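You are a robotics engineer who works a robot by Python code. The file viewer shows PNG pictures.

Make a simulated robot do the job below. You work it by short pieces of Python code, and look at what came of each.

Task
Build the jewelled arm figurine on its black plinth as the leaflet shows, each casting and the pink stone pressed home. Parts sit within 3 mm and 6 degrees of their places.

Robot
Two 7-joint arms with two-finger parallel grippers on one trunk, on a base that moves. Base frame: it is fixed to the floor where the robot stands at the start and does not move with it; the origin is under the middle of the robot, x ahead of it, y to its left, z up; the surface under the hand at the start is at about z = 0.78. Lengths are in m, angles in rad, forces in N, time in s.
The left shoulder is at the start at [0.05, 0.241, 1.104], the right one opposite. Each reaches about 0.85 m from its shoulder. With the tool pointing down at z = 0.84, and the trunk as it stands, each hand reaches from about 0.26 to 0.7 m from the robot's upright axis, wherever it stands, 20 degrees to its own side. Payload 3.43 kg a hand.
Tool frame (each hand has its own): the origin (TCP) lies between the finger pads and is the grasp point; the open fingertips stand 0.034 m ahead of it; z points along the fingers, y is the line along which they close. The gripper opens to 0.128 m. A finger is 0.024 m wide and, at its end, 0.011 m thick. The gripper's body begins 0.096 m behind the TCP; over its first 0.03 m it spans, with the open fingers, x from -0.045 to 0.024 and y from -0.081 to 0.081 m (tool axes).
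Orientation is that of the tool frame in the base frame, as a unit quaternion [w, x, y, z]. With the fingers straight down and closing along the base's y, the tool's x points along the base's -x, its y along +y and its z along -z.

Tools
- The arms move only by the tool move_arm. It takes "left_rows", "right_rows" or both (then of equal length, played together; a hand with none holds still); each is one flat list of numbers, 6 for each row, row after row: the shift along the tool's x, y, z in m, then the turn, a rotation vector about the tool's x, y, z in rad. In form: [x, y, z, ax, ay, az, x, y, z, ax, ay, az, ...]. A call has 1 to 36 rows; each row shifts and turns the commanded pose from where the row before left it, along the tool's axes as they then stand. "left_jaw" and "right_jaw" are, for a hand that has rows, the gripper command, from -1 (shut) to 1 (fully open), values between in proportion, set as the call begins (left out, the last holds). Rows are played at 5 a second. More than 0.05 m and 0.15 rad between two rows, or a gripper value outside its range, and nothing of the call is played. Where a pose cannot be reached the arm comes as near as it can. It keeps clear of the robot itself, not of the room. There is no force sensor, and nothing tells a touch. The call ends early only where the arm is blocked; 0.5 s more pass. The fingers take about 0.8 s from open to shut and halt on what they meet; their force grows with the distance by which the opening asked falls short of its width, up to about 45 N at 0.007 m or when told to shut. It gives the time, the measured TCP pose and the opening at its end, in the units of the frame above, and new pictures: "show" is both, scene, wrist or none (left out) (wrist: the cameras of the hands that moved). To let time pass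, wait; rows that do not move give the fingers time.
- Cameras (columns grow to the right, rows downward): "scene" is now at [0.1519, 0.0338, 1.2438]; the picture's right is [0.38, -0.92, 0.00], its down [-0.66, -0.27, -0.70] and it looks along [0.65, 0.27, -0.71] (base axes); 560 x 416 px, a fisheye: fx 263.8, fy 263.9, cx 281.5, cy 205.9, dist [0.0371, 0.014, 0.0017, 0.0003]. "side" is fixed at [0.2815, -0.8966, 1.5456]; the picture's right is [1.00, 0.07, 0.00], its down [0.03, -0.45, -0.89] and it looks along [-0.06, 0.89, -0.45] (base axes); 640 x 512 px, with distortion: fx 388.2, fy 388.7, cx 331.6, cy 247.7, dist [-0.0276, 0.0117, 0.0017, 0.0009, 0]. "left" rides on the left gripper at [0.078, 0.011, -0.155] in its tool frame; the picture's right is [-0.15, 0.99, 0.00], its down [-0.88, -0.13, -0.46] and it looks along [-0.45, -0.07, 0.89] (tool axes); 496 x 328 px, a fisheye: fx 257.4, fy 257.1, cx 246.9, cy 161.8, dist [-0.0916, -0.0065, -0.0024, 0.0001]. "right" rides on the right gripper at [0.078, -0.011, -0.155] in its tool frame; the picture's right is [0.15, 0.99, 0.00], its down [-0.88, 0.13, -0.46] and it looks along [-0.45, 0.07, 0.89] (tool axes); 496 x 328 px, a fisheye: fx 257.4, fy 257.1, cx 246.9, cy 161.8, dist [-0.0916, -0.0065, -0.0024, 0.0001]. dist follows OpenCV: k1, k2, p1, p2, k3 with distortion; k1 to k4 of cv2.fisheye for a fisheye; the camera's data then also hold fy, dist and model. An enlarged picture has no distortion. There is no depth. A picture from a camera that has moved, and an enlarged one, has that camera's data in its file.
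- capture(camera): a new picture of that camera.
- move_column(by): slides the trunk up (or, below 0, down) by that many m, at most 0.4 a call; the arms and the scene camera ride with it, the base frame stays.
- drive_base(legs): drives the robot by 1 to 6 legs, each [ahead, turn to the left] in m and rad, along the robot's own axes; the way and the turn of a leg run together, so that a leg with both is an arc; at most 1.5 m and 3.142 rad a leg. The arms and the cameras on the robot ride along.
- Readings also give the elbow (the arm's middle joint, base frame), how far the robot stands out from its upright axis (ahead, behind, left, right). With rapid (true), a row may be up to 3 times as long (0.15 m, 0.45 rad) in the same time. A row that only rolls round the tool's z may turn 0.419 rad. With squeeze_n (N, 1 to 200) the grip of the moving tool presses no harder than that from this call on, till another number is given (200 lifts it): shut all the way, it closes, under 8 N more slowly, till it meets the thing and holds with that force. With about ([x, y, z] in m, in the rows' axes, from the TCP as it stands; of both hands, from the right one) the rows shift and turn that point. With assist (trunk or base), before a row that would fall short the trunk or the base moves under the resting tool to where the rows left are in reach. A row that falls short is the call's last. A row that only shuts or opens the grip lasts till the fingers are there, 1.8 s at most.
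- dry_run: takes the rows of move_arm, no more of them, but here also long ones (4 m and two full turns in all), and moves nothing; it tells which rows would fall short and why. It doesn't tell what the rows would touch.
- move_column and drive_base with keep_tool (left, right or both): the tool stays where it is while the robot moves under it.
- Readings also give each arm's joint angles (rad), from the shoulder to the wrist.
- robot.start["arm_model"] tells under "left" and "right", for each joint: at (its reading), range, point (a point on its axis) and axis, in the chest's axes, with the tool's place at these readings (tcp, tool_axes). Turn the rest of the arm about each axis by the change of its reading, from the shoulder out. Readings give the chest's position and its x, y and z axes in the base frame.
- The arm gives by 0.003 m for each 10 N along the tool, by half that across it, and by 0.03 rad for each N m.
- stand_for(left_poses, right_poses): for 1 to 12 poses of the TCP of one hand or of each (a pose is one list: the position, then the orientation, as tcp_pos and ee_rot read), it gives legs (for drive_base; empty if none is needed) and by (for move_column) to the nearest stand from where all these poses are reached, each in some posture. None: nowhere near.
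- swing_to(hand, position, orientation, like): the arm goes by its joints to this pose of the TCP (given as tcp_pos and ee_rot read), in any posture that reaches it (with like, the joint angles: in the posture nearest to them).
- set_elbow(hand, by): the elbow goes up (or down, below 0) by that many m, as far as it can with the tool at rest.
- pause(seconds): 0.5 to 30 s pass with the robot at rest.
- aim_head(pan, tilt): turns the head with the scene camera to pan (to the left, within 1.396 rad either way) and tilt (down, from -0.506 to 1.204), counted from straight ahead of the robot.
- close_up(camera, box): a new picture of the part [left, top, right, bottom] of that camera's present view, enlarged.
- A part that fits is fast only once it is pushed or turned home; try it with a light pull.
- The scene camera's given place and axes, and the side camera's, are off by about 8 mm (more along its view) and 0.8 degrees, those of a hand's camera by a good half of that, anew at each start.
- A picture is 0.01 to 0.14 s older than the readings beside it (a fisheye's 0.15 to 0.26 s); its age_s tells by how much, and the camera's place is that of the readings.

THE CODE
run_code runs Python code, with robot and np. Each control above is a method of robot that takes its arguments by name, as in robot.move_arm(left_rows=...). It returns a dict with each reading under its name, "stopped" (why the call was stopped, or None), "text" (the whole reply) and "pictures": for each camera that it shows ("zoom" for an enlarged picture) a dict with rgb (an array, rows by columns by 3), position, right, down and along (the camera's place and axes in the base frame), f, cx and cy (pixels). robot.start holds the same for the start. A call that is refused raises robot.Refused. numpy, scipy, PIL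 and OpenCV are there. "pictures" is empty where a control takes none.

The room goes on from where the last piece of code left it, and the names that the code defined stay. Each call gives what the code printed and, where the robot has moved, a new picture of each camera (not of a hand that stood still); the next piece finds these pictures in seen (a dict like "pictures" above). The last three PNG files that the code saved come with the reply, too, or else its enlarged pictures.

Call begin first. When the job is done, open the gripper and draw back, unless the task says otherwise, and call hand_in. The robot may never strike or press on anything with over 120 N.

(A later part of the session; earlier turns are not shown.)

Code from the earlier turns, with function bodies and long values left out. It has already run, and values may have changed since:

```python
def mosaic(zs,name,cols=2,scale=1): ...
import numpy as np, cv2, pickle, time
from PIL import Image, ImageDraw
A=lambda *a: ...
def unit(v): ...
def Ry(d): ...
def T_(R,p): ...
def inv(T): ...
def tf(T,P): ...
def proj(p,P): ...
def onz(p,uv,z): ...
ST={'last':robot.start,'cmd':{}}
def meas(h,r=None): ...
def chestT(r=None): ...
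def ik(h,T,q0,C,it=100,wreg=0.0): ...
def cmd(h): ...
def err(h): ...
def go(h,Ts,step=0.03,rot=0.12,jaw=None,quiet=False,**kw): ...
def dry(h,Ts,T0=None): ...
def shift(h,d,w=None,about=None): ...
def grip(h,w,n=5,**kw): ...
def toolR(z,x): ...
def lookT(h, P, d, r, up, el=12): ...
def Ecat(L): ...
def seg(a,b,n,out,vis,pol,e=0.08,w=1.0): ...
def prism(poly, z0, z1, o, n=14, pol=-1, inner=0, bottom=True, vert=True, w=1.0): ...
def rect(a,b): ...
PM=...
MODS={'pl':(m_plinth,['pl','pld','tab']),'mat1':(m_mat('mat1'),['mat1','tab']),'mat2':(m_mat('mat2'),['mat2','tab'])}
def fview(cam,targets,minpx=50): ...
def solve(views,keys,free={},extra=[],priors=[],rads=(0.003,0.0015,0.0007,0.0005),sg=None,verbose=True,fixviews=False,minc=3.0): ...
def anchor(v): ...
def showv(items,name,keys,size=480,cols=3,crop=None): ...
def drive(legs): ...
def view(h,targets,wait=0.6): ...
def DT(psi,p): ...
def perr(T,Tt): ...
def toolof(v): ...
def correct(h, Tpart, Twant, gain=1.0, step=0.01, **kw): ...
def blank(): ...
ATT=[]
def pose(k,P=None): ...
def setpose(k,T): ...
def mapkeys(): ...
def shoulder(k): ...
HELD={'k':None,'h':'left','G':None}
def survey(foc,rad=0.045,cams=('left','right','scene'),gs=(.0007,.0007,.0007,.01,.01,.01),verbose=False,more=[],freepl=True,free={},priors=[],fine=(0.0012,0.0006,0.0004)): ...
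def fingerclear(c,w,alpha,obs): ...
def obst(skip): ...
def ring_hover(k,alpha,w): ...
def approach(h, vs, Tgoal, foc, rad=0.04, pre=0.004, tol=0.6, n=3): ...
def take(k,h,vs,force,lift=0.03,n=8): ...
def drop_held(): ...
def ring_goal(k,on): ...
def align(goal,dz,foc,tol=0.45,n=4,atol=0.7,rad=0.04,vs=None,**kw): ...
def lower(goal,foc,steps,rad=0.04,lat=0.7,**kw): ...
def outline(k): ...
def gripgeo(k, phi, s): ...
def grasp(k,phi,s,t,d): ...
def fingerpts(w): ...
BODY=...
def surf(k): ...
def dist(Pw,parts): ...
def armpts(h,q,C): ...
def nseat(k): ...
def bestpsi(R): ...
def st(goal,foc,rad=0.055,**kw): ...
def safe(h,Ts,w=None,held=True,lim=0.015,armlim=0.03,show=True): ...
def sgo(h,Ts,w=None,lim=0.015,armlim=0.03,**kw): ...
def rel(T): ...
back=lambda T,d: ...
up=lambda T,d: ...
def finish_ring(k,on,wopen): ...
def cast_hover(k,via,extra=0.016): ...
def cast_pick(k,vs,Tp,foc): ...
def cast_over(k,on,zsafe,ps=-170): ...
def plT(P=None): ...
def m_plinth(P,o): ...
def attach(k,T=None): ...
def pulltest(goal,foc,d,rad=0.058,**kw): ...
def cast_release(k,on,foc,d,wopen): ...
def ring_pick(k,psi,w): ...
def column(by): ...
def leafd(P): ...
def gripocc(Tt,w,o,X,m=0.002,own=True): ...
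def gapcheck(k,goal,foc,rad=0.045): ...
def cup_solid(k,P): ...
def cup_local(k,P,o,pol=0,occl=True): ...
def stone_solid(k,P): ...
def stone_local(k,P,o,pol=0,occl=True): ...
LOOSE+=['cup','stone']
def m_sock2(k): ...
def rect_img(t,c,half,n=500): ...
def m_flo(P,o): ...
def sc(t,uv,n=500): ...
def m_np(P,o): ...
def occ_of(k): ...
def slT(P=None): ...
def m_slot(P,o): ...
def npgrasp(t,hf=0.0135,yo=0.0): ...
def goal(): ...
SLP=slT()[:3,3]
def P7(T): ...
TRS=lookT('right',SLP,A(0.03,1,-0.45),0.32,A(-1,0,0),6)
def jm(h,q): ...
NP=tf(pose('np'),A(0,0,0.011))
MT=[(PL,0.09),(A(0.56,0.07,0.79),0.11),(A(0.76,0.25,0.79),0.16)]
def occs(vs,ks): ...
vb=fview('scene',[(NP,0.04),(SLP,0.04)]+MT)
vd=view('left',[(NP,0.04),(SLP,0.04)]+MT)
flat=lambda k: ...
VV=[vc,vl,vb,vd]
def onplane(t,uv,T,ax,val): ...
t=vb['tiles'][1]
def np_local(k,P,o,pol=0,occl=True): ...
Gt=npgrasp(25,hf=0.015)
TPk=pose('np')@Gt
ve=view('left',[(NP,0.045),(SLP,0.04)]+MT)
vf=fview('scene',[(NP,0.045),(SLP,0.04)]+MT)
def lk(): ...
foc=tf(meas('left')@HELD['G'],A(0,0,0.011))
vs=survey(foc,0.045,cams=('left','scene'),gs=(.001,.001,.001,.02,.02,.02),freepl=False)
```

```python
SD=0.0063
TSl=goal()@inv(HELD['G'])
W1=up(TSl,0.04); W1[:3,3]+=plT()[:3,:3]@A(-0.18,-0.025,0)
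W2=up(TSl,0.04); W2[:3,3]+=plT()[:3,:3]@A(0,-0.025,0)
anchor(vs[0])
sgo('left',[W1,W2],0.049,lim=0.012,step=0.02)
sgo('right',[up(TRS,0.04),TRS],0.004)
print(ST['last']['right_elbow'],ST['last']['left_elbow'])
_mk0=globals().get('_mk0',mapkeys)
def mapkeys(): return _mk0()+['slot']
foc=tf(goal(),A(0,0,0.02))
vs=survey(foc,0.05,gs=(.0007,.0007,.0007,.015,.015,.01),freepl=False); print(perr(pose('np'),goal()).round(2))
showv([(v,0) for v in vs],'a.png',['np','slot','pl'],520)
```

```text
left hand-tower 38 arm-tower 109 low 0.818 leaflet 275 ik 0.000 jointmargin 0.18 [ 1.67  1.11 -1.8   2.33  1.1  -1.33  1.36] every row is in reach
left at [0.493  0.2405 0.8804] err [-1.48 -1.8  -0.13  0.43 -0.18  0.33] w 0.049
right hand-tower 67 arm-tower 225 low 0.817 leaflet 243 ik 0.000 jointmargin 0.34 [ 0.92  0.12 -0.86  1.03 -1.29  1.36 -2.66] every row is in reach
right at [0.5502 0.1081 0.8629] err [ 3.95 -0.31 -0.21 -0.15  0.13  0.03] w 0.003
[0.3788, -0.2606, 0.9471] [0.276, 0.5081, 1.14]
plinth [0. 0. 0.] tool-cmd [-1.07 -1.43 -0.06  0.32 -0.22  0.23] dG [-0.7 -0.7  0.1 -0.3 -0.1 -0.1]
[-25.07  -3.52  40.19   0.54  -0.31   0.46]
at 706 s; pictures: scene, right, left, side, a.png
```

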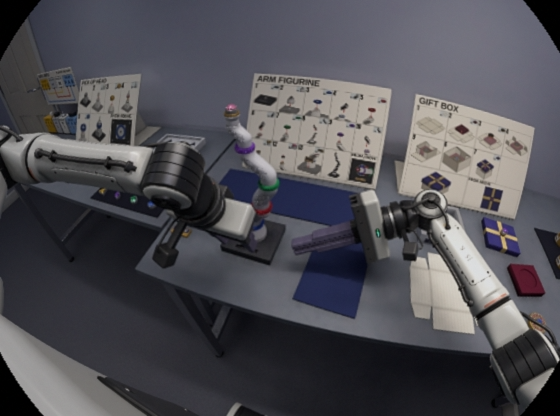

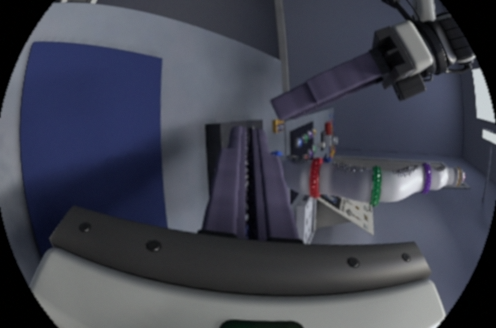

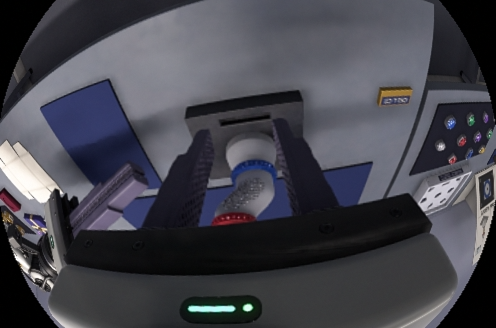

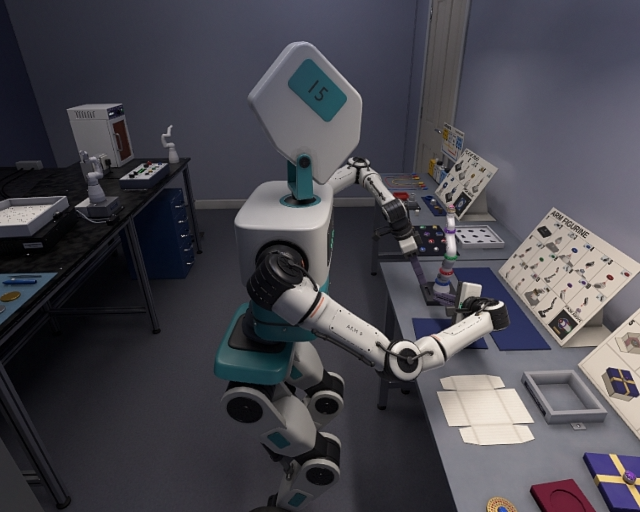

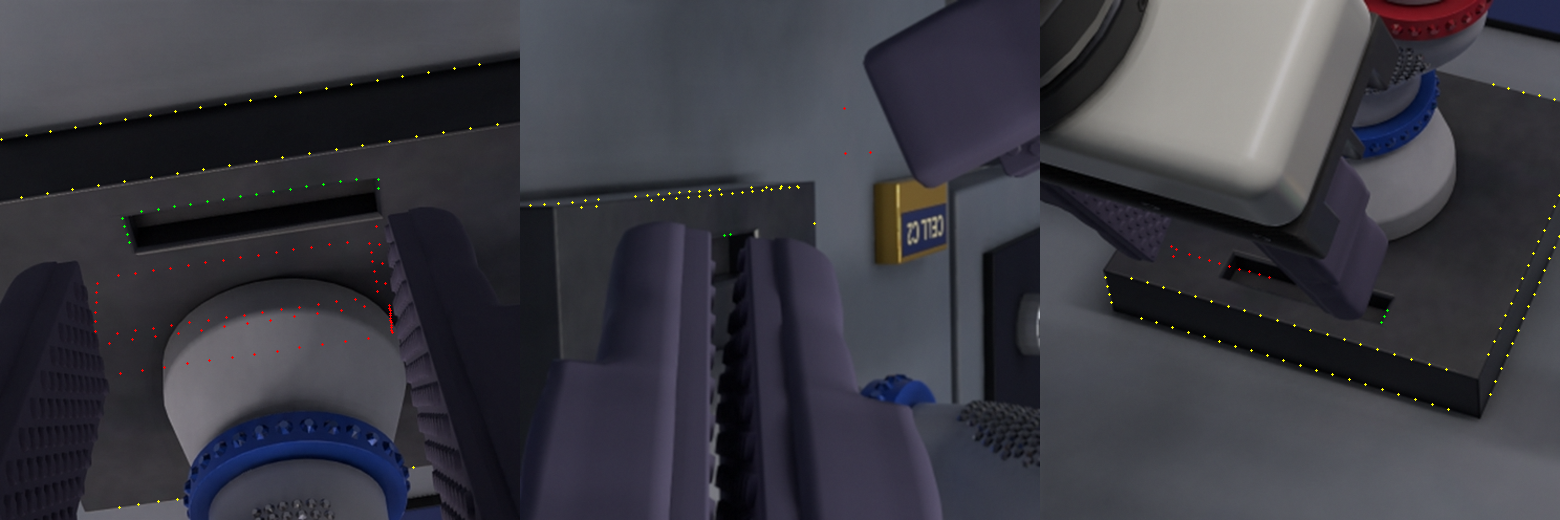

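```python
drop_held()
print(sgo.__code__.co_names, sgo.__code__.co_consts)
p=onz(seen['left'],(395,97),0.792); print(p)
NP2=A(p).ravel()
v1_=view('left',[(NP2,0.04),(SLP,0.04)]+MT,wait=0); v2_=fview('scene',[(NP2,0.04),(SLP,0.04)]+MT); v3_=view('right',[(NP2,0.04),(SLP,0.04)]+MT,wait=0)
showv([(v,0) for v in (v1_,v2_,v3_)],'a.png',[],520)
```

```text
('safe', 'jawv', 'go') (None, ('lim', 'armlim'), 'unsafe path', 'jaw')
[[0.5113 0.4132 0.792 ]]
at 706 s; pictures: a.png
```

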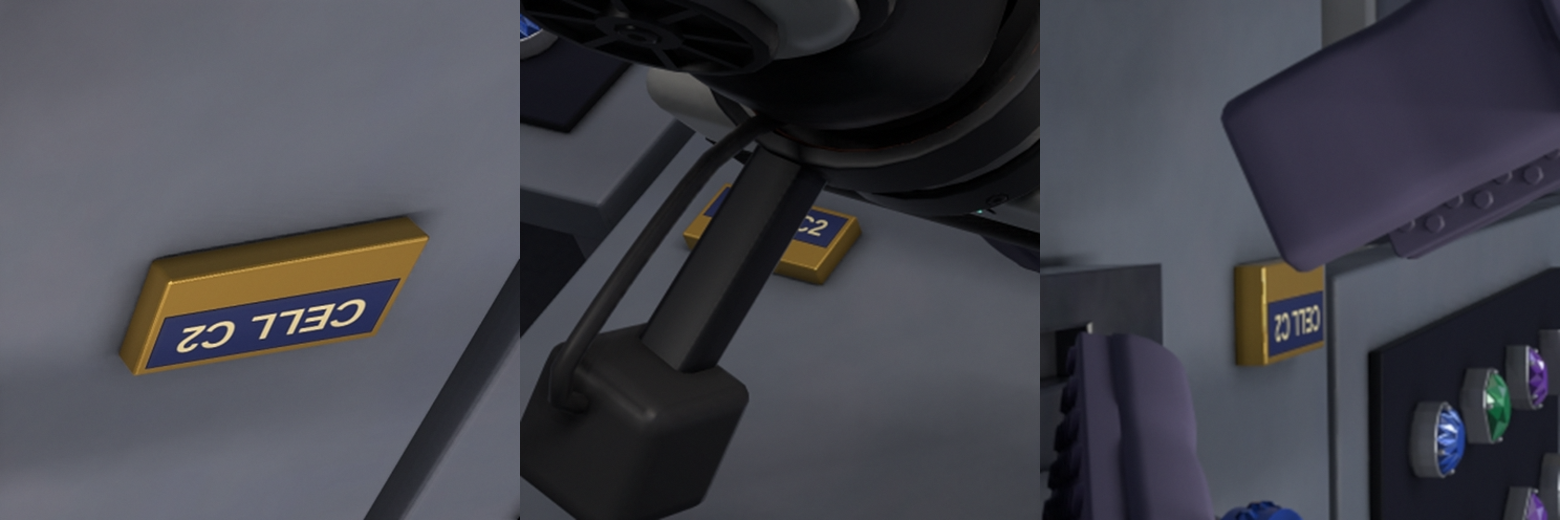

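```python
def sgo(h,Ts,w=None,lim=0.015,armlim=0.03,_s=globals().get('_sgo0',sgo),**kw):
    if HELD['k'] is not None and HELD['h']==h: assert w is None and 'jaw' not in kw,'holding: do not set the jaws'
    return _s(h,Ts,w,lim=lim,armlim=armlim,**kw)
occs([v1_,v2_,v3_],ATT)
solve([v1_,v2_,v3_],['pl','mat1','mat2','slot']+ATT,rads=(0.003,0.0015,0.0007))
t=v1_['tiles'][0]
c=[A(onz(t,sc(t,uv,520),0.7885)).ravel() for uv in [(169,281),(429,237),(373,336),(136,375)]]
print(np.round(c,4))
for uv in [(137,268),(200,285),(300,308),(400,329)]: print(onz(seen['scene'],uv,0.781))
for uv in [(0,130),(60,63),(130,25),(200,5)]: print(onz(seen['left'],uv,0.781))
X=unit(c[0]-c[1]+c[3]-c[2]); Y=A(0,0,-1.); Z=np.cross(X,Y); p=(c[0]+c[1])/2; p[2]=0.781+0.00375
setpose('np',T_(np.c_[X,Y,Z],p)); print(pose('np'))
showv([(v,0) for v in (v1_,v2_,v3_)],'a.png',['np'],520)
```

```text
edges 927 median |res| mm 0.115 within .25mm 0.74
 view 0 left vs reading [-0.   0.5 -0.2 -0.5 -0.3 -1. ] sd [0.08 0.06 0.12 0.55 0.71 0.33]
 view 1 scene [ 0.2 -0.9  1.1 -1.5 -0.3 -0.2] sd [0.21 0.14 0.1  0.26 0.4  0.21]
 view 2 right vs reading [-0.4  1.5  0.8  0.   4.3  5.1] sd [0.06 0.11 0.06 0.9  0.52 0.46]
[[0.5114 0.4031 0.7885]
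 [0.5071 0.4524 0.7885]
 [0.5305 0.4542 0.7885]
 [0.5348 0.4058 0.7885]]
[[0.3755 0.4657 0.781 ]]
[[0.4091 0.2999 0.781 ]]
[[0.4457 0.0879 0.781 ]]
[[ 0.4669 -0.1153  0.781 ]]
[[ 0.4658 -0.1917  0.781 ]]
[[0.4216 0.0511 0.781 ]]
[[0.4124 0.1491 0.781 ]]
[[0.4095 0.2138 0.781 ]]
[[ 0.0881  0.      0.9961  0.5093]
 [-0.9961  0.      0.0881  0.4278]
 [ 0.     -1.      0.      0.7848]
 [ 0.      0.      0.      1.    ]]
at 706 s; pictures: a.png
```

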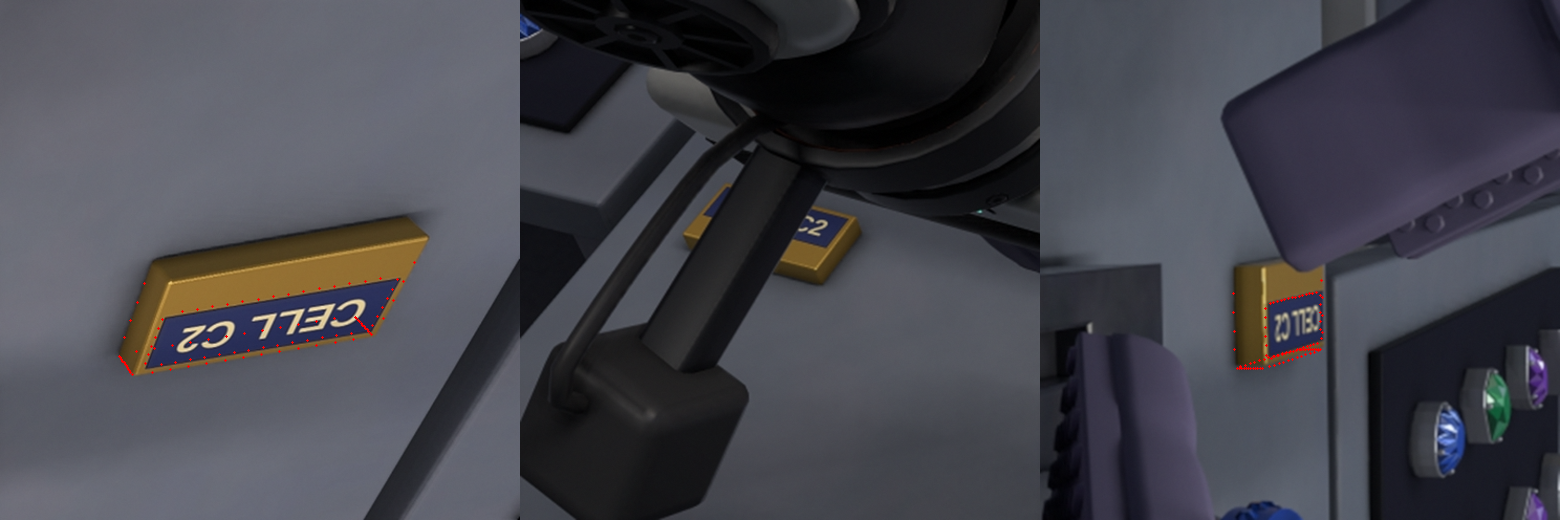

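```python
PM['edge']=A(0.405,0.0)
ve_=view('left',[(A(0.41,0.22,0.781),0.05),(A(0.41,0.10,0.781),0.05)],wait=0); vr_=view('right',[(A(0.41,0.25,0.781),0.05),(A(0.41,0.38,0.781),0.05)],wait=0)
ims=[]
from PIL import ImageDraw
for v in (ve_,vr_):
    for t in v['tiles']:
        im=Image.fromarray(t['rgb']); d=ImageDraw.Draw(im)
        for x,col in ((0.39,'red'),(0.40,'yellow'),(0.41,'lime'),(0.42,'cyan')):
            for y in np.arange(0.0,0.5,0.01):
                uv=A(proj(t,A(x,y,0.781))).ravel(); d.ellipse([uv[0]-1.5,uv[1]-1.5,uv[0]+1.5,uv[1]+1.5],fill=col)
        ims.append(im.resize((480,480)))
mosaic(ims,'a.png',2)
```

```text
at 706 s; pictures: a.png
```

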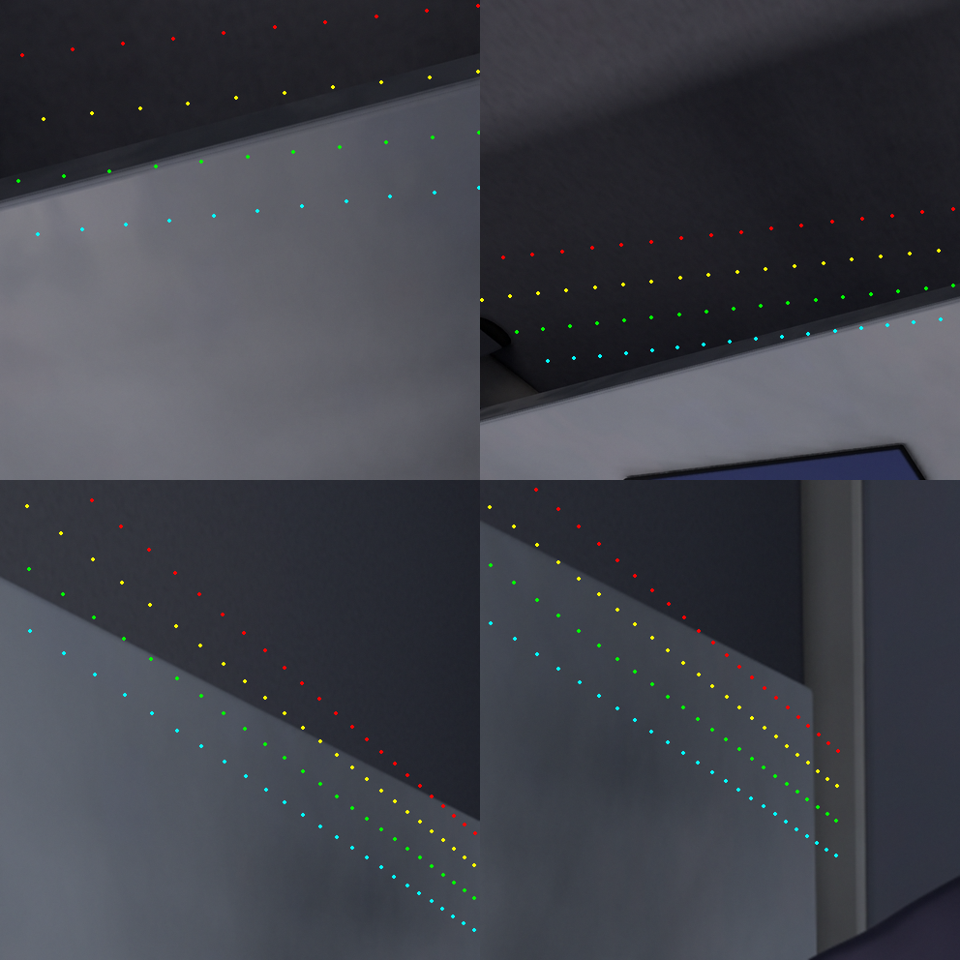

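```python
def npgrasp2(t,hf,yo):
    t=np.radians(t); z=A(0,np.sin(t),-np.cos(t)); R=toolR(z,A(0,np.cos(t),np.sin(t)))
    return T_(R,A(0,yo,hf)-0.034*z)
G2=npgrasp2(82,0.021,0.0013)
TPk=pose('np')@G2; TSl=goal()@G2
print(TPk.round(3),TSl.round(3))
print('pick low',tf(TPk,fingerpts(0.05))[:,2].min()-0.781,'place low',tf(TSl,fingerpts(0.05))[:,2].min()-0.8008)
B=tf(TSl,BODY); print('body low over table', B[B[:,0]>0.385][:,2].min(), B[:,2].min())
C=chestT(); ql=A(ST['last']['left_joint angles']); qr=A(ST['last']['right_joint angles'])
Hp=A(0.50,0.43,0.93)
seq=[DT(0,Hp),DT(-60,Hp),DT(-120,Hp),up(TPk,0.08),TPk,up(TPk,0.08)]
seq2=[T_((TPk@T_(Ry(a),[0,0,0]))[:3,:3],Hp) for a in (30,60,90)]
print(seq2[-1].round(2))
seq2+=[up(TSl,0.04),TSl]
for dx in (0.04,0,-0.06,-0.12,-0.16):
  for dz in (0.09,0,-0.08):
    C2=C.copy(); C2[0,3]+=dx; C2[2,3]+=dz
    out=[];q=ql
    for T in seq+seq2:
        q,e=ik('left',T,q,C2,it=200); out.append((round(float(np.max(e)),3),round(float(jm('left',q).min()),2)))
    q2,e=ik('right',TRS,qr,C2,it=200)
    print(round(C2[0,3],2),dz,out[3:5],out[6:],q.round(1),'R',round(float(np.max(e)),3))
blank()
```

```text
[[ 0.986  0.088 -0.139  0.535]
 [ 0.087 -0.996 -0.012  0.43 ]
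 [-0.139  0.    -0.99   0.817]
 [ 0.     0.     0.     1.   ]] [[ 0.139  0.068  0.988  0.5  ]
 [ 0.009 -0.998  0.068  0.243]
 [ 0.99   0.    -0.139  0.82 ]
 [ 0.     0.     0.     1.   ]]
pick low 0.0007799227884791593 place low 0.0028469115901694764
body low over table 0.7890605684465061 0.7890605684465061
[[ 0.14  0.09  0.99  0.5 ]
 [ 0.01 -1.    0.09  0.43]
 [ 0.99  0.   -0.14  0.93]
 [ 0.    0.    0.    1.  ]]
0.11 0.09 [(0.0, 0.31), (0.0, 0.29)] [(0.0, 0.33), (0.0, 0.15), (0.0, 0.03), (0.0, 0.15), (0.0, 0.17)] [ 0.9  0.7 -2.4  2.  -0.8 -1.8 -0.8] R 0.0
0.11 0 [(0.0, 0.33), (0.0, 0.32)] [(0.0, 0.31), (0.0, 0.04), (0.0, 0.04), (0.146, 0.03), (0.162, 0.03)] [ 2.   2.5 -2.5  2.5  0.7 -0.2 -3. ] R 0.0
0.11 -0.08 [(0.0, 0.15), (0.0, 0.33)] [(0.0, 0.37), (0.001, 0.03), (0.017, 0.03), (0.044, 0.03), (0.015, 0.03)] [ 1.4  0.9 -2.5  2.5 -0.7 -1.9 -1. ] R 0.0
0.07 0.09 [(0.0, 0.25), (0.0, 0.21)] [(0.0, 0.46), (0.0, 0.25), (0.0, 0.03), (0.0, 0.19), (0.0, 0.2)] [ 1.   0.7 -2.4  1.9 -0.8 -1.7 -0.8] R 0.0
0.07 0 [(0.0, 0.27), (0.0, 0.25)] [(0.0, 0.44), (0.0, 0.14), (0.0, 0.03), (0.0, 0.16), (0.0, 0.16)] [ 1.2  0.8 -2.4  2.2 -0.7 -1.8 -0.9] R 0.0
0.07 -0.08 [(0.0, 0.17), (0.0, 0.27)] [(0.0, 0.44), (0.0, 0.13), (0.0, 0.04), (0.023, 0.03), (0.0, 0.03)] [ 1.5  0.9 -2.5  2.5 -0.6 -1.8 -1. ] R 0.0
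0.01 0.09 [(0.0, 0.11), (0.0, 0.05)] [(0.0, 0.52), (0.0, 0.41), (0.0, 0.37), (0.0, 0.39), (0.0, 0.39)] [ 1.   0.7 -2.2  1.8 -0.7 -1.5 -0.8] R 0.033
0.01 0 [(0.0, 0.13), (0.0, 0.12)] [(0.0, 0.45), (0.0, 0.31), (0.0, 0.16), (0.0, 0.16), (0.0, 0.15)] [ 1.3  0.8 -2.4  2.1 -0.6 -1.6 -0.9] R 0.0
0.01 -0.08 [(0.0, 0.12), (0.0, 0.14)] [(0.0, 0.41), (0.0, 0.3), (0.0, 0.19), (0.0, 0.1), (0.0, 0.1)] [ 1.6  0.9 -2.5  2.3 -0.4 -1.6 -0.9] R 0.0
-0.05 0.09 [(0.023, 0.03), (0.033, 0.03)] [(0.0, 0.43), (0.0, 0.6), (0.0, 0.68), (0.0, 0.74), (0.0, 0.76)] [ 0.8  0.8 -1.8  1.6 -0.8 -1.2 -0.9] R 0.07
-0.05 0 [(0.019, 0.03), (0.022, 0.03)] [(0.0, 0.38), (0.0, 0.51), (0.0, 0.48), (0.0, 0.47), (0.0, 0.58)] [ 1.1  0.9 -2.   1.9 -0.6 -1.3 -1.1] R 0.055
-0.05 -0.08 [(0.022, 0.03), (0.019, 0.03)] [(0.0, 0.34), (0.0, 0.5), (0.0, 0.36), (0.0, 0.29), (0.0, 0.37)] [ 1.4  0.9 -2.1  2.1 -0.4 -1.4 -1.1] R 0.03
-0.09 0.09 [(0.081, 0.03), (0.097, 0.03)] [(0.137, 0.03), (0.205, 0.03), (0.158, 0.03), (0.15, 0.03), (0.125, 0.03)] [ 0.6  0.   1.5  0.1 -1.6  1.  -3. ] R 0.096
-0.09 0 [(0.075, 0.03), (0.08, 0.03)] [(0.0, 0.3), (0.0, 0.66), (0.0, 0.6), (0.0, 0.6), (0.0, 0.7)] [ 0.8  0.8 -1.5  1.8 -0.7 -1.1 -1.2] R 0.082
-0.09 -0.08 [(0.049, 0.03), (0.044, 0.03)] [(0.0, 0.27), (0.0, 0.65), (0.0, 0.5), (0.0, 0.43), (0.0, 0.5)] [ 1.3  0.9 -1.9  2.  -0.4 -1.2 -1.2] R 0.062
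at 706 s; pictures: a.png
```

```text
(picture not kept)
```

```python
LOOSE[:]=['np']
W1=shift('left',[-0.01,0.17,0.03])
sgo('left',[W1,DT(0,Hp)],0.066)
sgo('left',[DT(-60,Hp),DT(-120,Hp),up(TPk,0.07)],0.066)
NP=tf(pose('np'),A(0,0,0.012))
va=view('left',[(NP,0.04),(SLP,0.04)]+MT); vb=fview('scene',[(NP,0.04),(SLP,0.04)]+MT); vr=view('right',[(NP,0.04),(SLP,0.04)]+MT,wait=0); occs([va,vb,vr],ATT)
solve([va,vb,vr],['pl','mat1','mat2','slot']+ATT,rads=(0.003,0.0015,0.0007))
flat2=[((lambda P:(lambda T:A(T[2,3]-0.78475,T[2,0],T[2,2])/A(1e-4,1e-3,1e-3))(pose('np',P))),['np_p'])]
solve([va,vb,vr,v1_],mapkeys()+ATT,{'np_p':None},priors=flat2,rads=(0.0012,0.0007,0.0004))
showv([(v,0) for v in (va,vb,vr)],'a.png',['np'],520)
```

```text
left hand-tower 40 arm-tower 109 low 0.847 leaflet 310 ik 0.000 jointmargin 0.18 [ 1.86  1.3  -1.78  1.73  1.66 -1.63  0.42] every row is in reach
left at [0.4998 0.4307 0.9291] err [-0.2   0.7  -0.9  -0.23 -0.11  0.23] w 0.0658
left hand-tower 70 arm-tower 93 low 0.852 leaflet 257 ik 0.000 jointmargin 0.27 [ 1.68  1.1  -1.74  1.43  1.68 -1.63 -2.73] every row is in reach
left at [0.5345 0.4299 0.8872] err [-0.4  -0.13  0.08  0.22  0.28 -0.13] w 0.0658
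edges 1374 median |res| mm 0.124 within .25mm 0.77
 view 0 left vs reading [ 0.1 -0.5 -0.  -1.1 -2.4  0.1] sd [0.07 0.05 0.09 0.33 0.27 0.3 ]
 view 1 scene [-0.  -1.2  1.4 -2.   0.2 -0.3] sd [0.15 0.12 0.09 0.22 0.28 0.19]
 view 2 right vs reading [-0.2  0.4  0.3 -0.7  6.8  5.4] sd [0.06 0.12 0.06 0.97 0.46 0.44]
edges 2004 median |res| mm 0.129 within .25mm 0.77
 view 0 left vs reading [ 0.2 -0.7 -0.3 -0.5 -2.6  0.3] sd [0.06 0.05 0.08 0.31 0.27 0.26]
 view 1 scene [-0.  -0.1  0.  -0.1  0.  -0.2] sd [0.13 0.12 0.09 0.21 0.23 0.16]
 view 2 right vs reading [-0.   0.5  0.3  0.3  0.7  2.8] sd [0.05 0.07 0.06 0.36 0.29 0.39]
 view 3 left vs reading [-0.2  0.6 -0.1  0.2 -0.1 -0.4] sd [0.07 0.05 0.06 0.31 0.69 0.23]
  np_p [-0.01 -0.19  0.5   0.25  2.71 -0.46] sd [0.06 0.05 0.05 0.95 1.25 0.82]
at 715 s; pictures: scene, left, side, a.png
```

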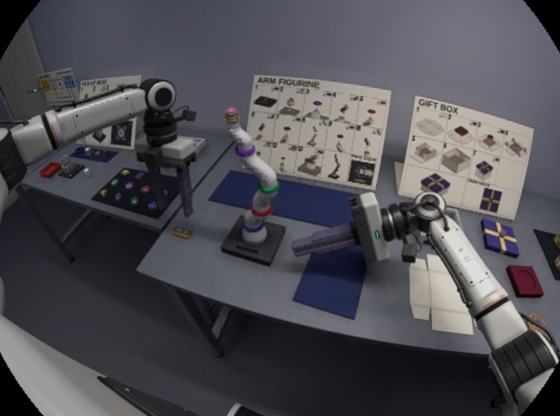

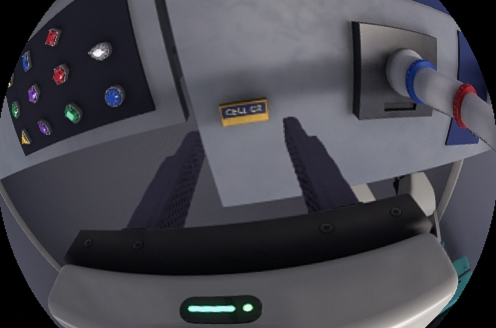

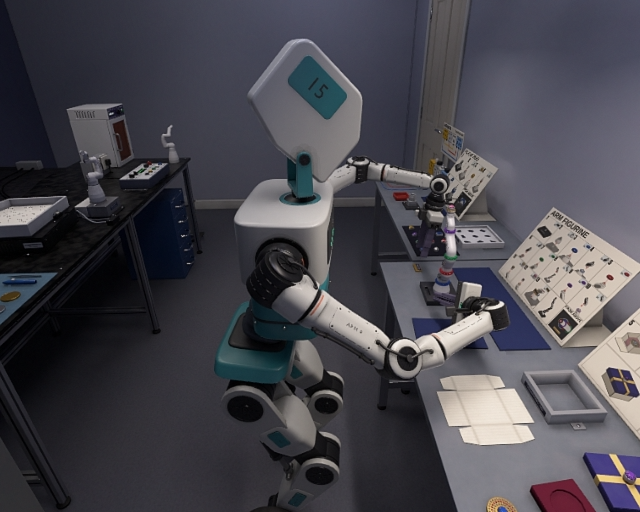

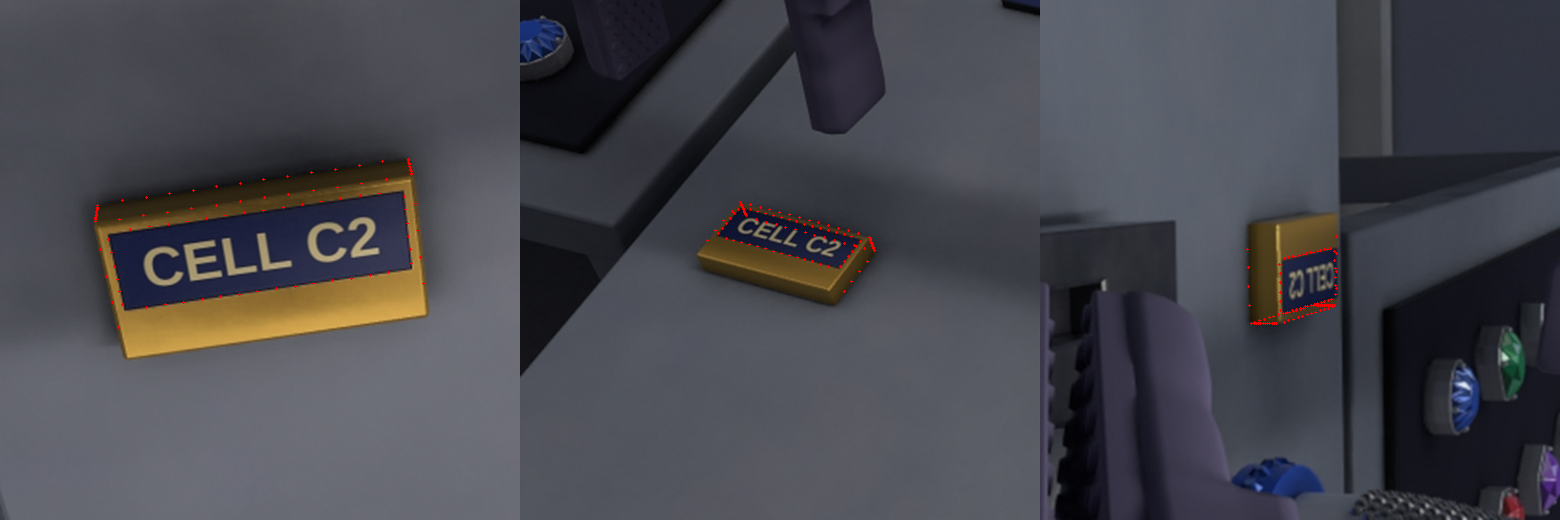

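```python
def np_local(k,P,o,pol=0,occl=True):
    L,Tk,H=P['np_s']; a,z0,z1=P['np_t']; y=-Tk/2; lo=A(-L/2,-Tk/2,0); hi=A(L/2,Tk/2,H); ov=unit(o-(lo+hi)/2); Es=[]
    I=np.eye(3)
    for ax in range(3):
        b,c=[i for i in range(3) if i!=ax]
        for sb in (-1,1):
            for s_c in (-1,1):
                p=np.zeros(3); p[b]=hi[b] if sb>0 else lo[b]; p[c]=hi[c] if s_c>0 else lo[c]; q=p.copy(); p[ax]=lo[ax]; q[ax]=hi[ax]
                m=(p+q)/2; d=unit(o-m); f1=d[b]*sb; f2=d[c]*s_c
                vis=bool(max(f1,f2)>0.12); sil=min(f1,f2)<0
                if ax!=2 and p[2]==0 and not (ax==0 and sb<0 and f2<0): vis=False
                Es.append(seg(p,q,[14,4,8][ax],unit(I[b]*sb+I[c]*s_c),vis,0,w=(1.0 if sil else 0.25)*(0.4 if p[2]==0 and ax!=2 else 1)))
    fv=bool(ov[1]<-0.15)
    Es+=[seg(A(-a,y,z0),A(a,y,z0),14,A(0,0,-1),fv,0),seg(A(-a,y,z1),A(a,y,z1),14,A(0,0,1),fv,0),seg(A(-a,y,z0),A(-a,y,z1),6,A(-1,0,0),fv,0),seg(A(a,y,z0),A(a,y,z1),6,A(1,0,0),fv,0)]
    return Ecat(Es)
solve([va,vb,vr,v1_],mapkeys()+ATT,{'np_p':None,'np_s':None,'np_t':None},priors=flat2+[((lambda P:(P['np_s']-A(.0492,.0075,.0236))/0.0003),['np_s'])],rads=(0.001,0.0006,0.0004))
TPk=pose('np')@G2; anchor(va)
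go('left',[up(TPk,0.02)],step=0.01)
def lk():
    ve=view('left',[(NP,0.045),(SLP,0.04)]+MT); vf=fview('scene',[(NP,0.045),(SLP,0.04)]+MT); vg=view('right',[(NP,0.04),(SLP,0.04)]+MT,wait=0); occs([ve,vf,vg],ATT)
    solve([ve,vf,vg],mapkeys()+ATT,rads=(0.002,0.0012,0.0006,0.0004),verbose=False)
    e=perr(toolof(ve),TPk); print(e.round(2)); return [ve,vf,vg],e
vs,e=lk()
correct('left',toolof(vs[0]),up(TPk,0.005),step=0.004); vs,e=lk()
showv([(v,0) for v in vs],'a.png',['np'],520)
```

```text
edges 1998 median |res| mm 0.119 within .25mm 0.80
 view 0 left vs reading [ 0.1 -0.6 -0.2 -0.6 -2.6  0.1] sd [0.06 0.05 0.08 0.31 0.27 0.27]
 view 1 scene [-0.   0.   0.   0.   0.1  0.1] sd [0.13 0.12 0.09 0.21 0.23 0.16]
 view 2 right vs reading [-0.1  0.6  0.3  1.3  0.5  3. ] sd [0.05 0.07 0.06 0.33 0.29 0.39]
 view 3 left vs reading [-0.2  0.6 -0.1  0.2  0.2 -0.1] sd [0.07 0.05 0.06 0.32 0.69 0.23]
  np_p [ 0.08  0.02  0.7  -0.12 -0.14  0.54] sd [0.06 0.06 0.1  0.96 1.25 0.83]
  np_s [48.99  8.09 22.94] sd [0.06 0.07 0.1 ]
  np_t [23.04  8.3  21.4 ] sd [0.03 0.1  0.1 ]
left at [0.5354 0.4296 0.8378] err [-0.2  -0.39  0.7   0.01 -0.32  0.22] w 0.0658
[ 0.67 -0.5  20.07 -0.04 -0.29  0.01]
[-0.65 -0.58  5.05 -0.22  0.19 -0.01]
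at 719 s; pictures: scene, left, side, a.png
```

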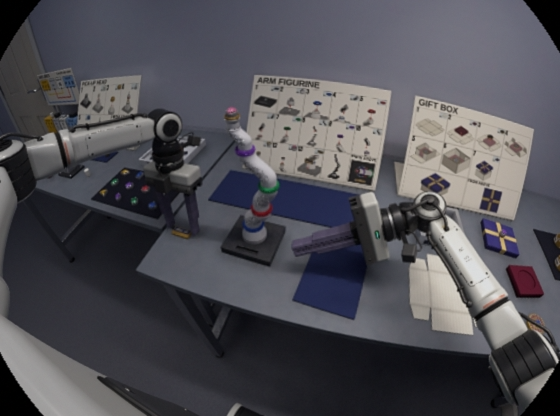

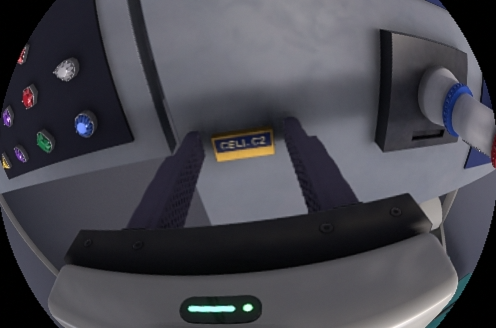

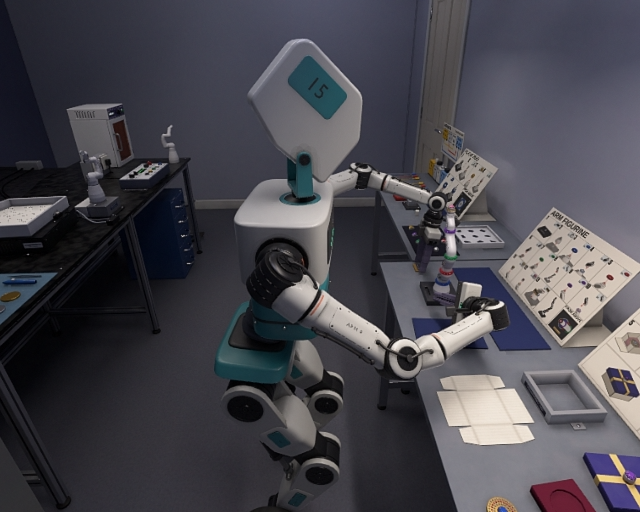

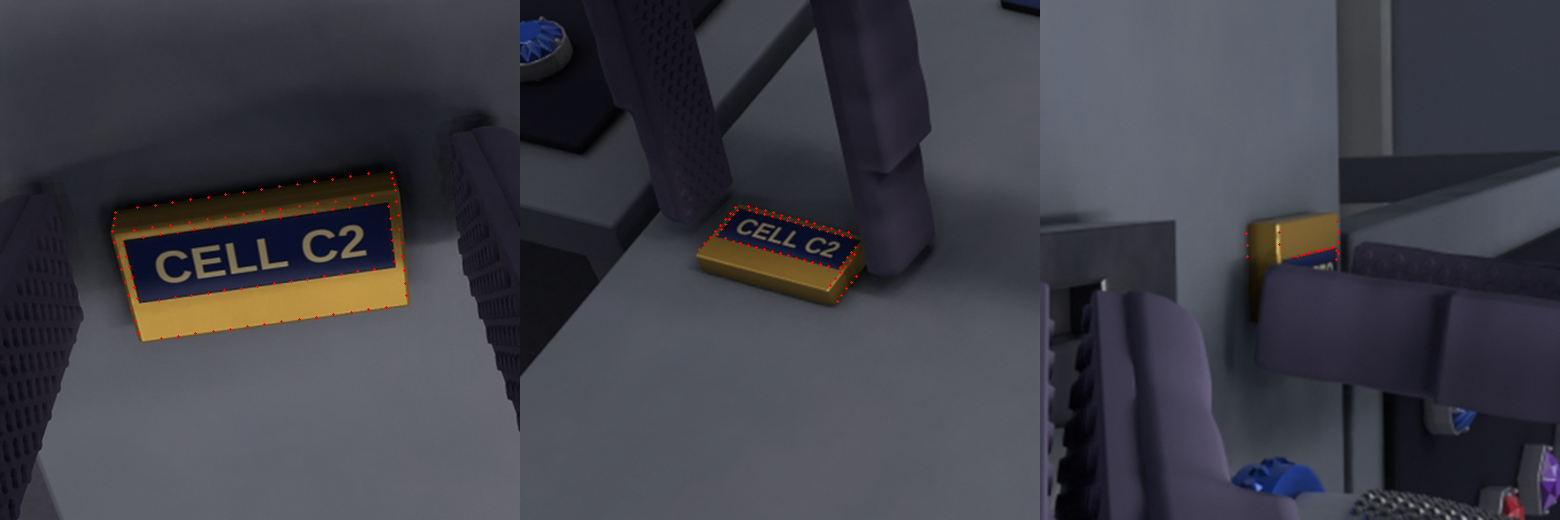

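```python
correct('left',toolof(vs[0]),up(TPk,0.0003),step=0.002); vs,e=lk()
if abs(e[0])>0.7 or abs(e[2])>0.6 or abs(e[1])>1.0:
    correct('left',toolof(vs[0]),TPk,gain=0.8,step=0.002); vs,e=lk()
print(err('left').round(2), 'tip over table',tf(toolof(vs[0]),fingerpts(0.066))[:,2].min()-0.781)
showv([(v,0) for v in vs],'a.png',['np'],520)
```

```text
[ 0.95  0.2   1.36 -0.02 -0.27  0.03]
[-0.59  0.1  -0.13  0.15  0.15  0.02]
[ 0.08 -1.67  0.36 -0.08 -0.33  0.12] tip over table 0.0004544058480246971
at 722 s; pictures: scene, left, side, a.png
```

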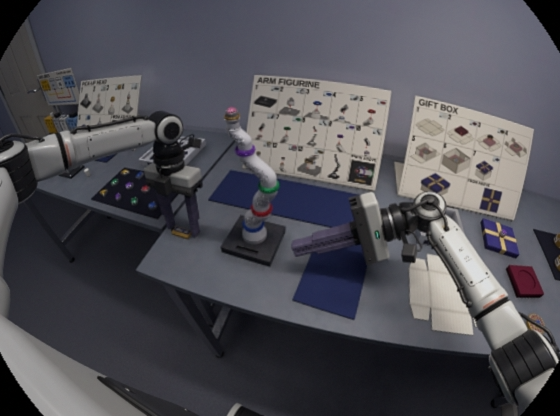

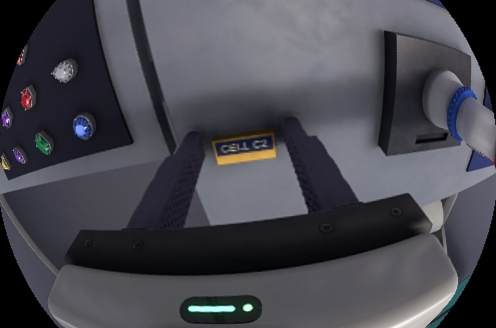

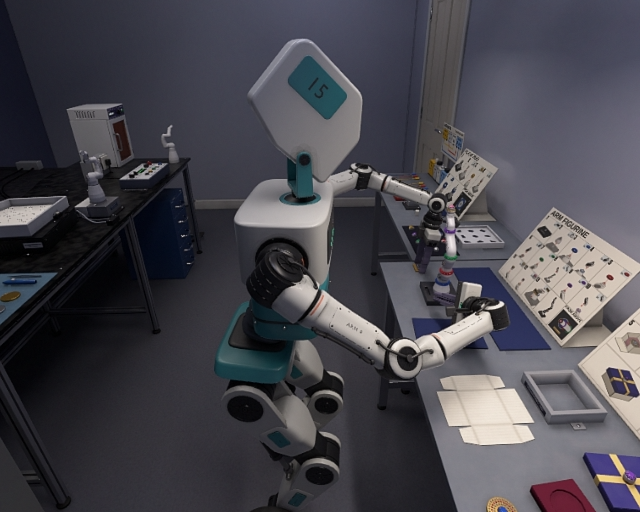

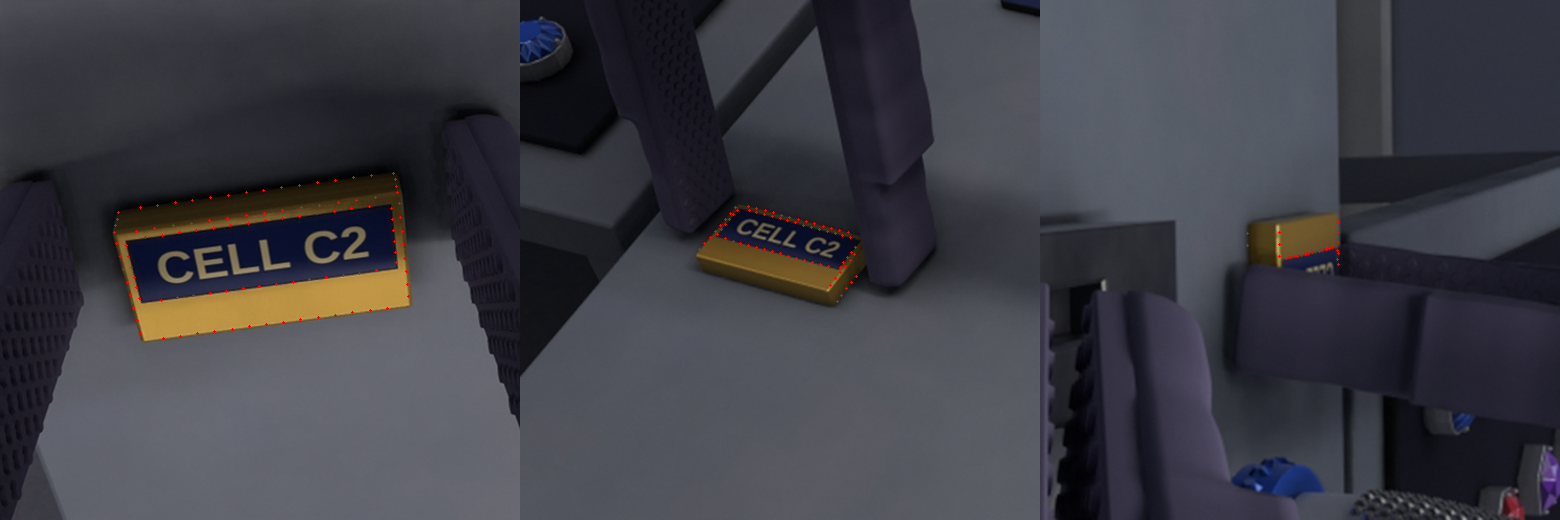

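```python
grip('left',0.055)
take('np','left',vs,30,lift=0.006)
foc=tf(meas('left')@HELD['G'],A(0,0,0.012))
vs=survey(foc,0.045,gs=(.001,.001,.001,.02,.02,.02),freepl=False)
print(perr(inv(HELD['G']),G2).round(2), pose('np')[:3,3])
showv([(v,0) for v in vs],'a.png',['np'],520)
```

```text
left width 0.0552 err [ 0.08 -1.57  0.26 -0.18 -0.45  0.12]
left width 0.0491 err [ 0.08 -1.67  0.26 -0.08 -0.33  0.12]
left at [0.5355 0.4302 0.8219] err [ 0.48  0.11 -1.06  0.07 -0.23  0.07] w 0.0491
plinth [0. 0. 0.] tool-cmd [-0.17 -0.12 -0.45 -0.02  0.05  0.07] dG [ 0.  -0.2  0.3 -0.   0.1  0.1]
[ 0.03 -0.06 -0.47 -0.26 -0.12  0.23] [0.5097 0.4278 0.79  ]
at 727 s; pictures: scene, left, side, a.png
```

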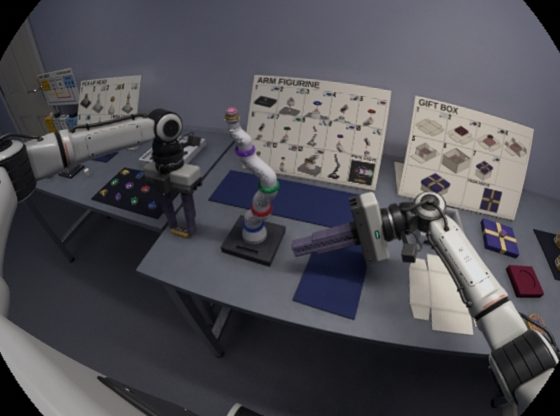

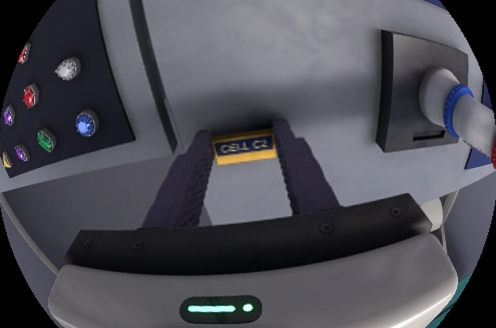

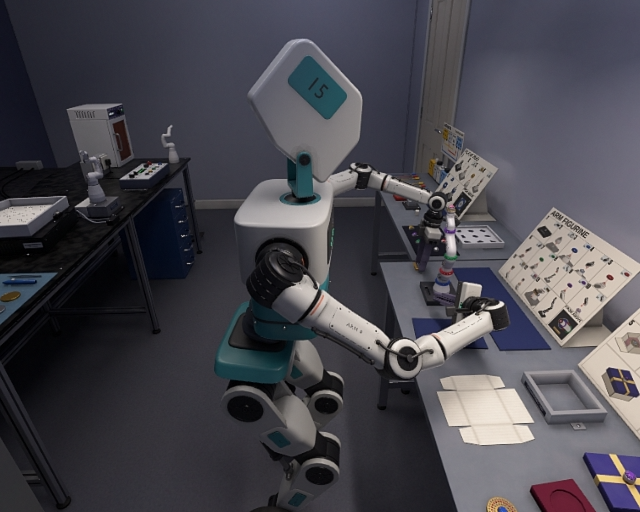

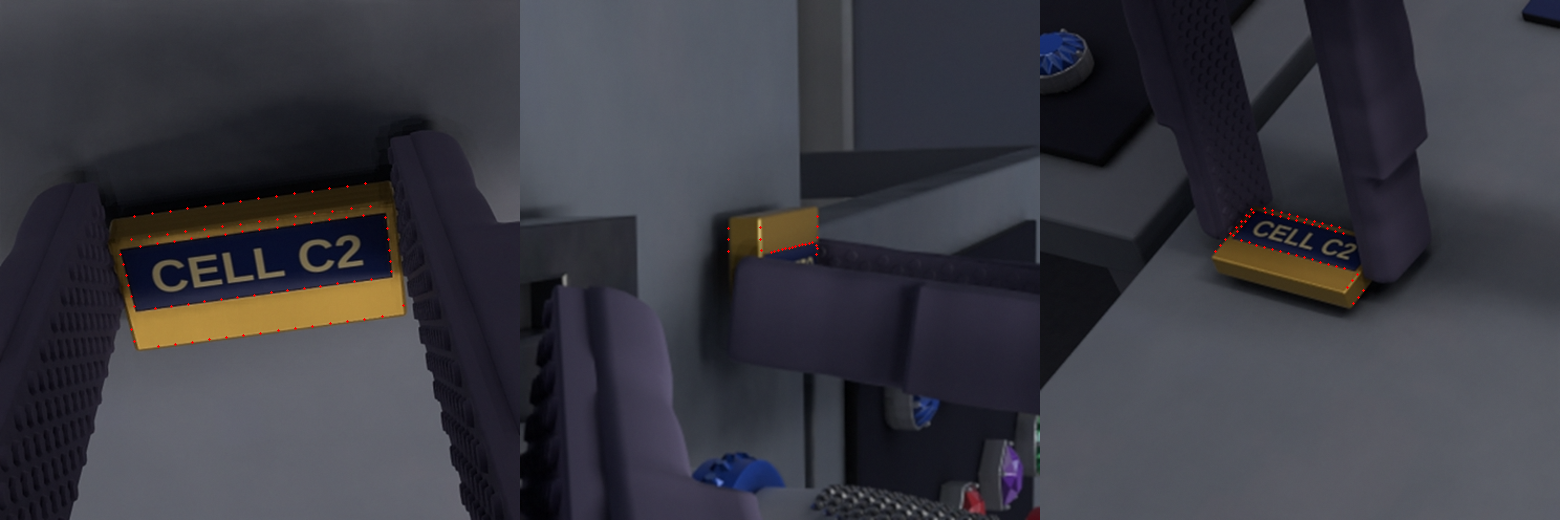

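```python
anchor(vs[0])
Ta=up(cmd('left'),0.045); Tb=T_((Ta@T_(Ry(40),[0,0,0]))[:3,:3],A(0.535,0.42,0.875))
sgo('left',[Ta,Tb],step=0.02,rot=0.08)
r=drive([[-0.055,0.0]]); print(r['stopped'], r['left_width'])
blank()
```

```text
left hand-tower 75 arm-tower 89 low 0.802 leaflet 231 ik 0.000 jointmargin 0.26 [ 1.58  1.53 -1.76  2.1   1.09 -1.   -2.34] every row is in reach
left at [0.5343 0.4196 0.874 ] err [-0.7  -0.4  -1.    0.09  0.09  0.16] w 0.0491
[0.0152, -0.0008, -0.001] [0.4806, 0.4196, 0.8743] [0.4967, 0.1075, 0.8637] [0.0156, -0.0009, 1.1317]
None 0.0491
at 731 s; pictures: scene, right, left, side, a.png
```

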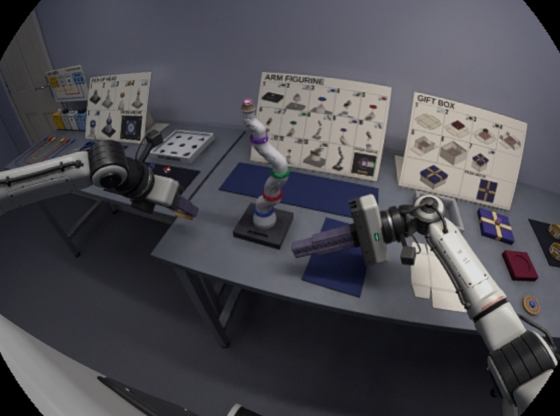

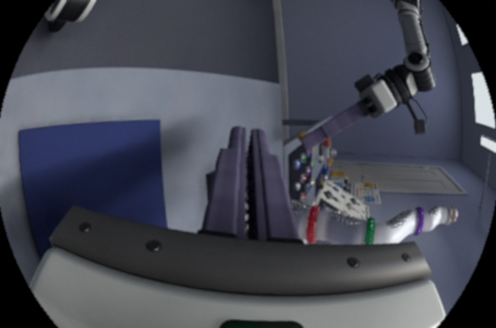

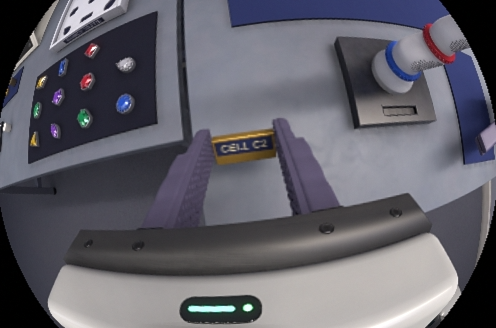

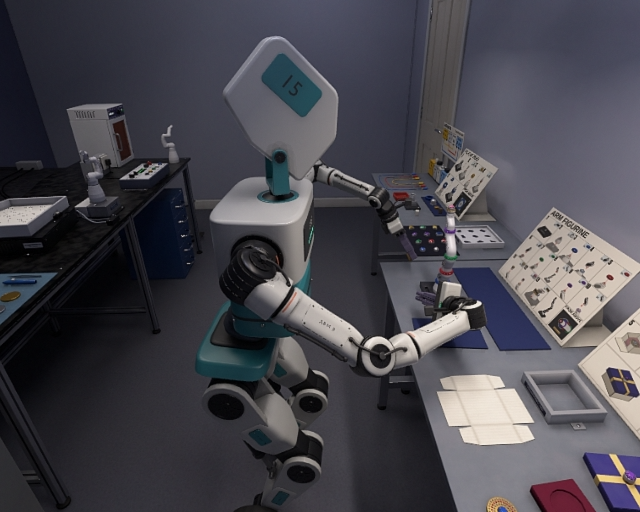

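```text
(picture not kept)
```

```python
TSl=goal()@inv(HELD['G'])
W1=up(TSl,0.05); W1[:3,3]+=plT()[:3,:3]@A(-0.15,0.0,0)
W2=up(TSl,0.04); W2[:3,3]+=plT()[:3,:3]@A(0,-0.012,0)
safe('left',[W1,W2]); 
print(dry('left',[W1,W2,TSl])['text'] if isinstance(dry('left',[W1,W2,TSl]),dict) else '')
for d,r_,el in [(A(0.05,1,-0.45),0.32,17),(A(0.2,1,-0.45),0.32,17),(A(0.3,1,-0.5),0.32,17),(A(0.2,1,-0.6),0.33,17)]:
    T=lookT('right',SLP,d,r_,A(-1,0,0),el); print(T[:3,3].round(3)); safe('right',[T])
blank()
```

```text
left hand-tower 31 arm-tower 198 low 0.829 leaflet 285 ik 0.000 jointmargin 0.26 [ 1.09  0.98 -2.05  2.23 -0.68 -1.52 -1.12] every row is in reach
every row is in reach
[0.575 0.101 0.866]
right hand-tower 74 arm-tower 227 low 0.819 leaflet 240 ik 0.000 jointmargin 0.22 [ 1.01  0.06 -0.82  0.77 -1.32  1.25 -2.78] every row is in reach
[0.554 0.097 0.868]
right hand-tower 80 arm-tower 230 low 0.820 leaflet 272 ik 0.000 jointmargin 0.33 [ 0.86  0.21 -0.85  1.18 -1.44  1.05 -2.55] every row is in reach
[0.54  0.099 0.875]
right hand-tower 80 arm-tower 229 low 0.822 leaflet 287 ik 0.000 jointmargin 0.35 [ 0.83  0.27 -0.9   1.38 -1.57  0.94 -2.36] every row is in reach
[0.554 0.098 0.89 ]
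right hand-tower 76 arm-tower 227 low 0.827 leaflet 286 ik 0.000 jointmargin 0.36 [ 0.96  0.22 -0.91  1.23 -1.51  1.1  -2.39] every row is in reach
at 731 s; pictures: scene, side, a.png
```

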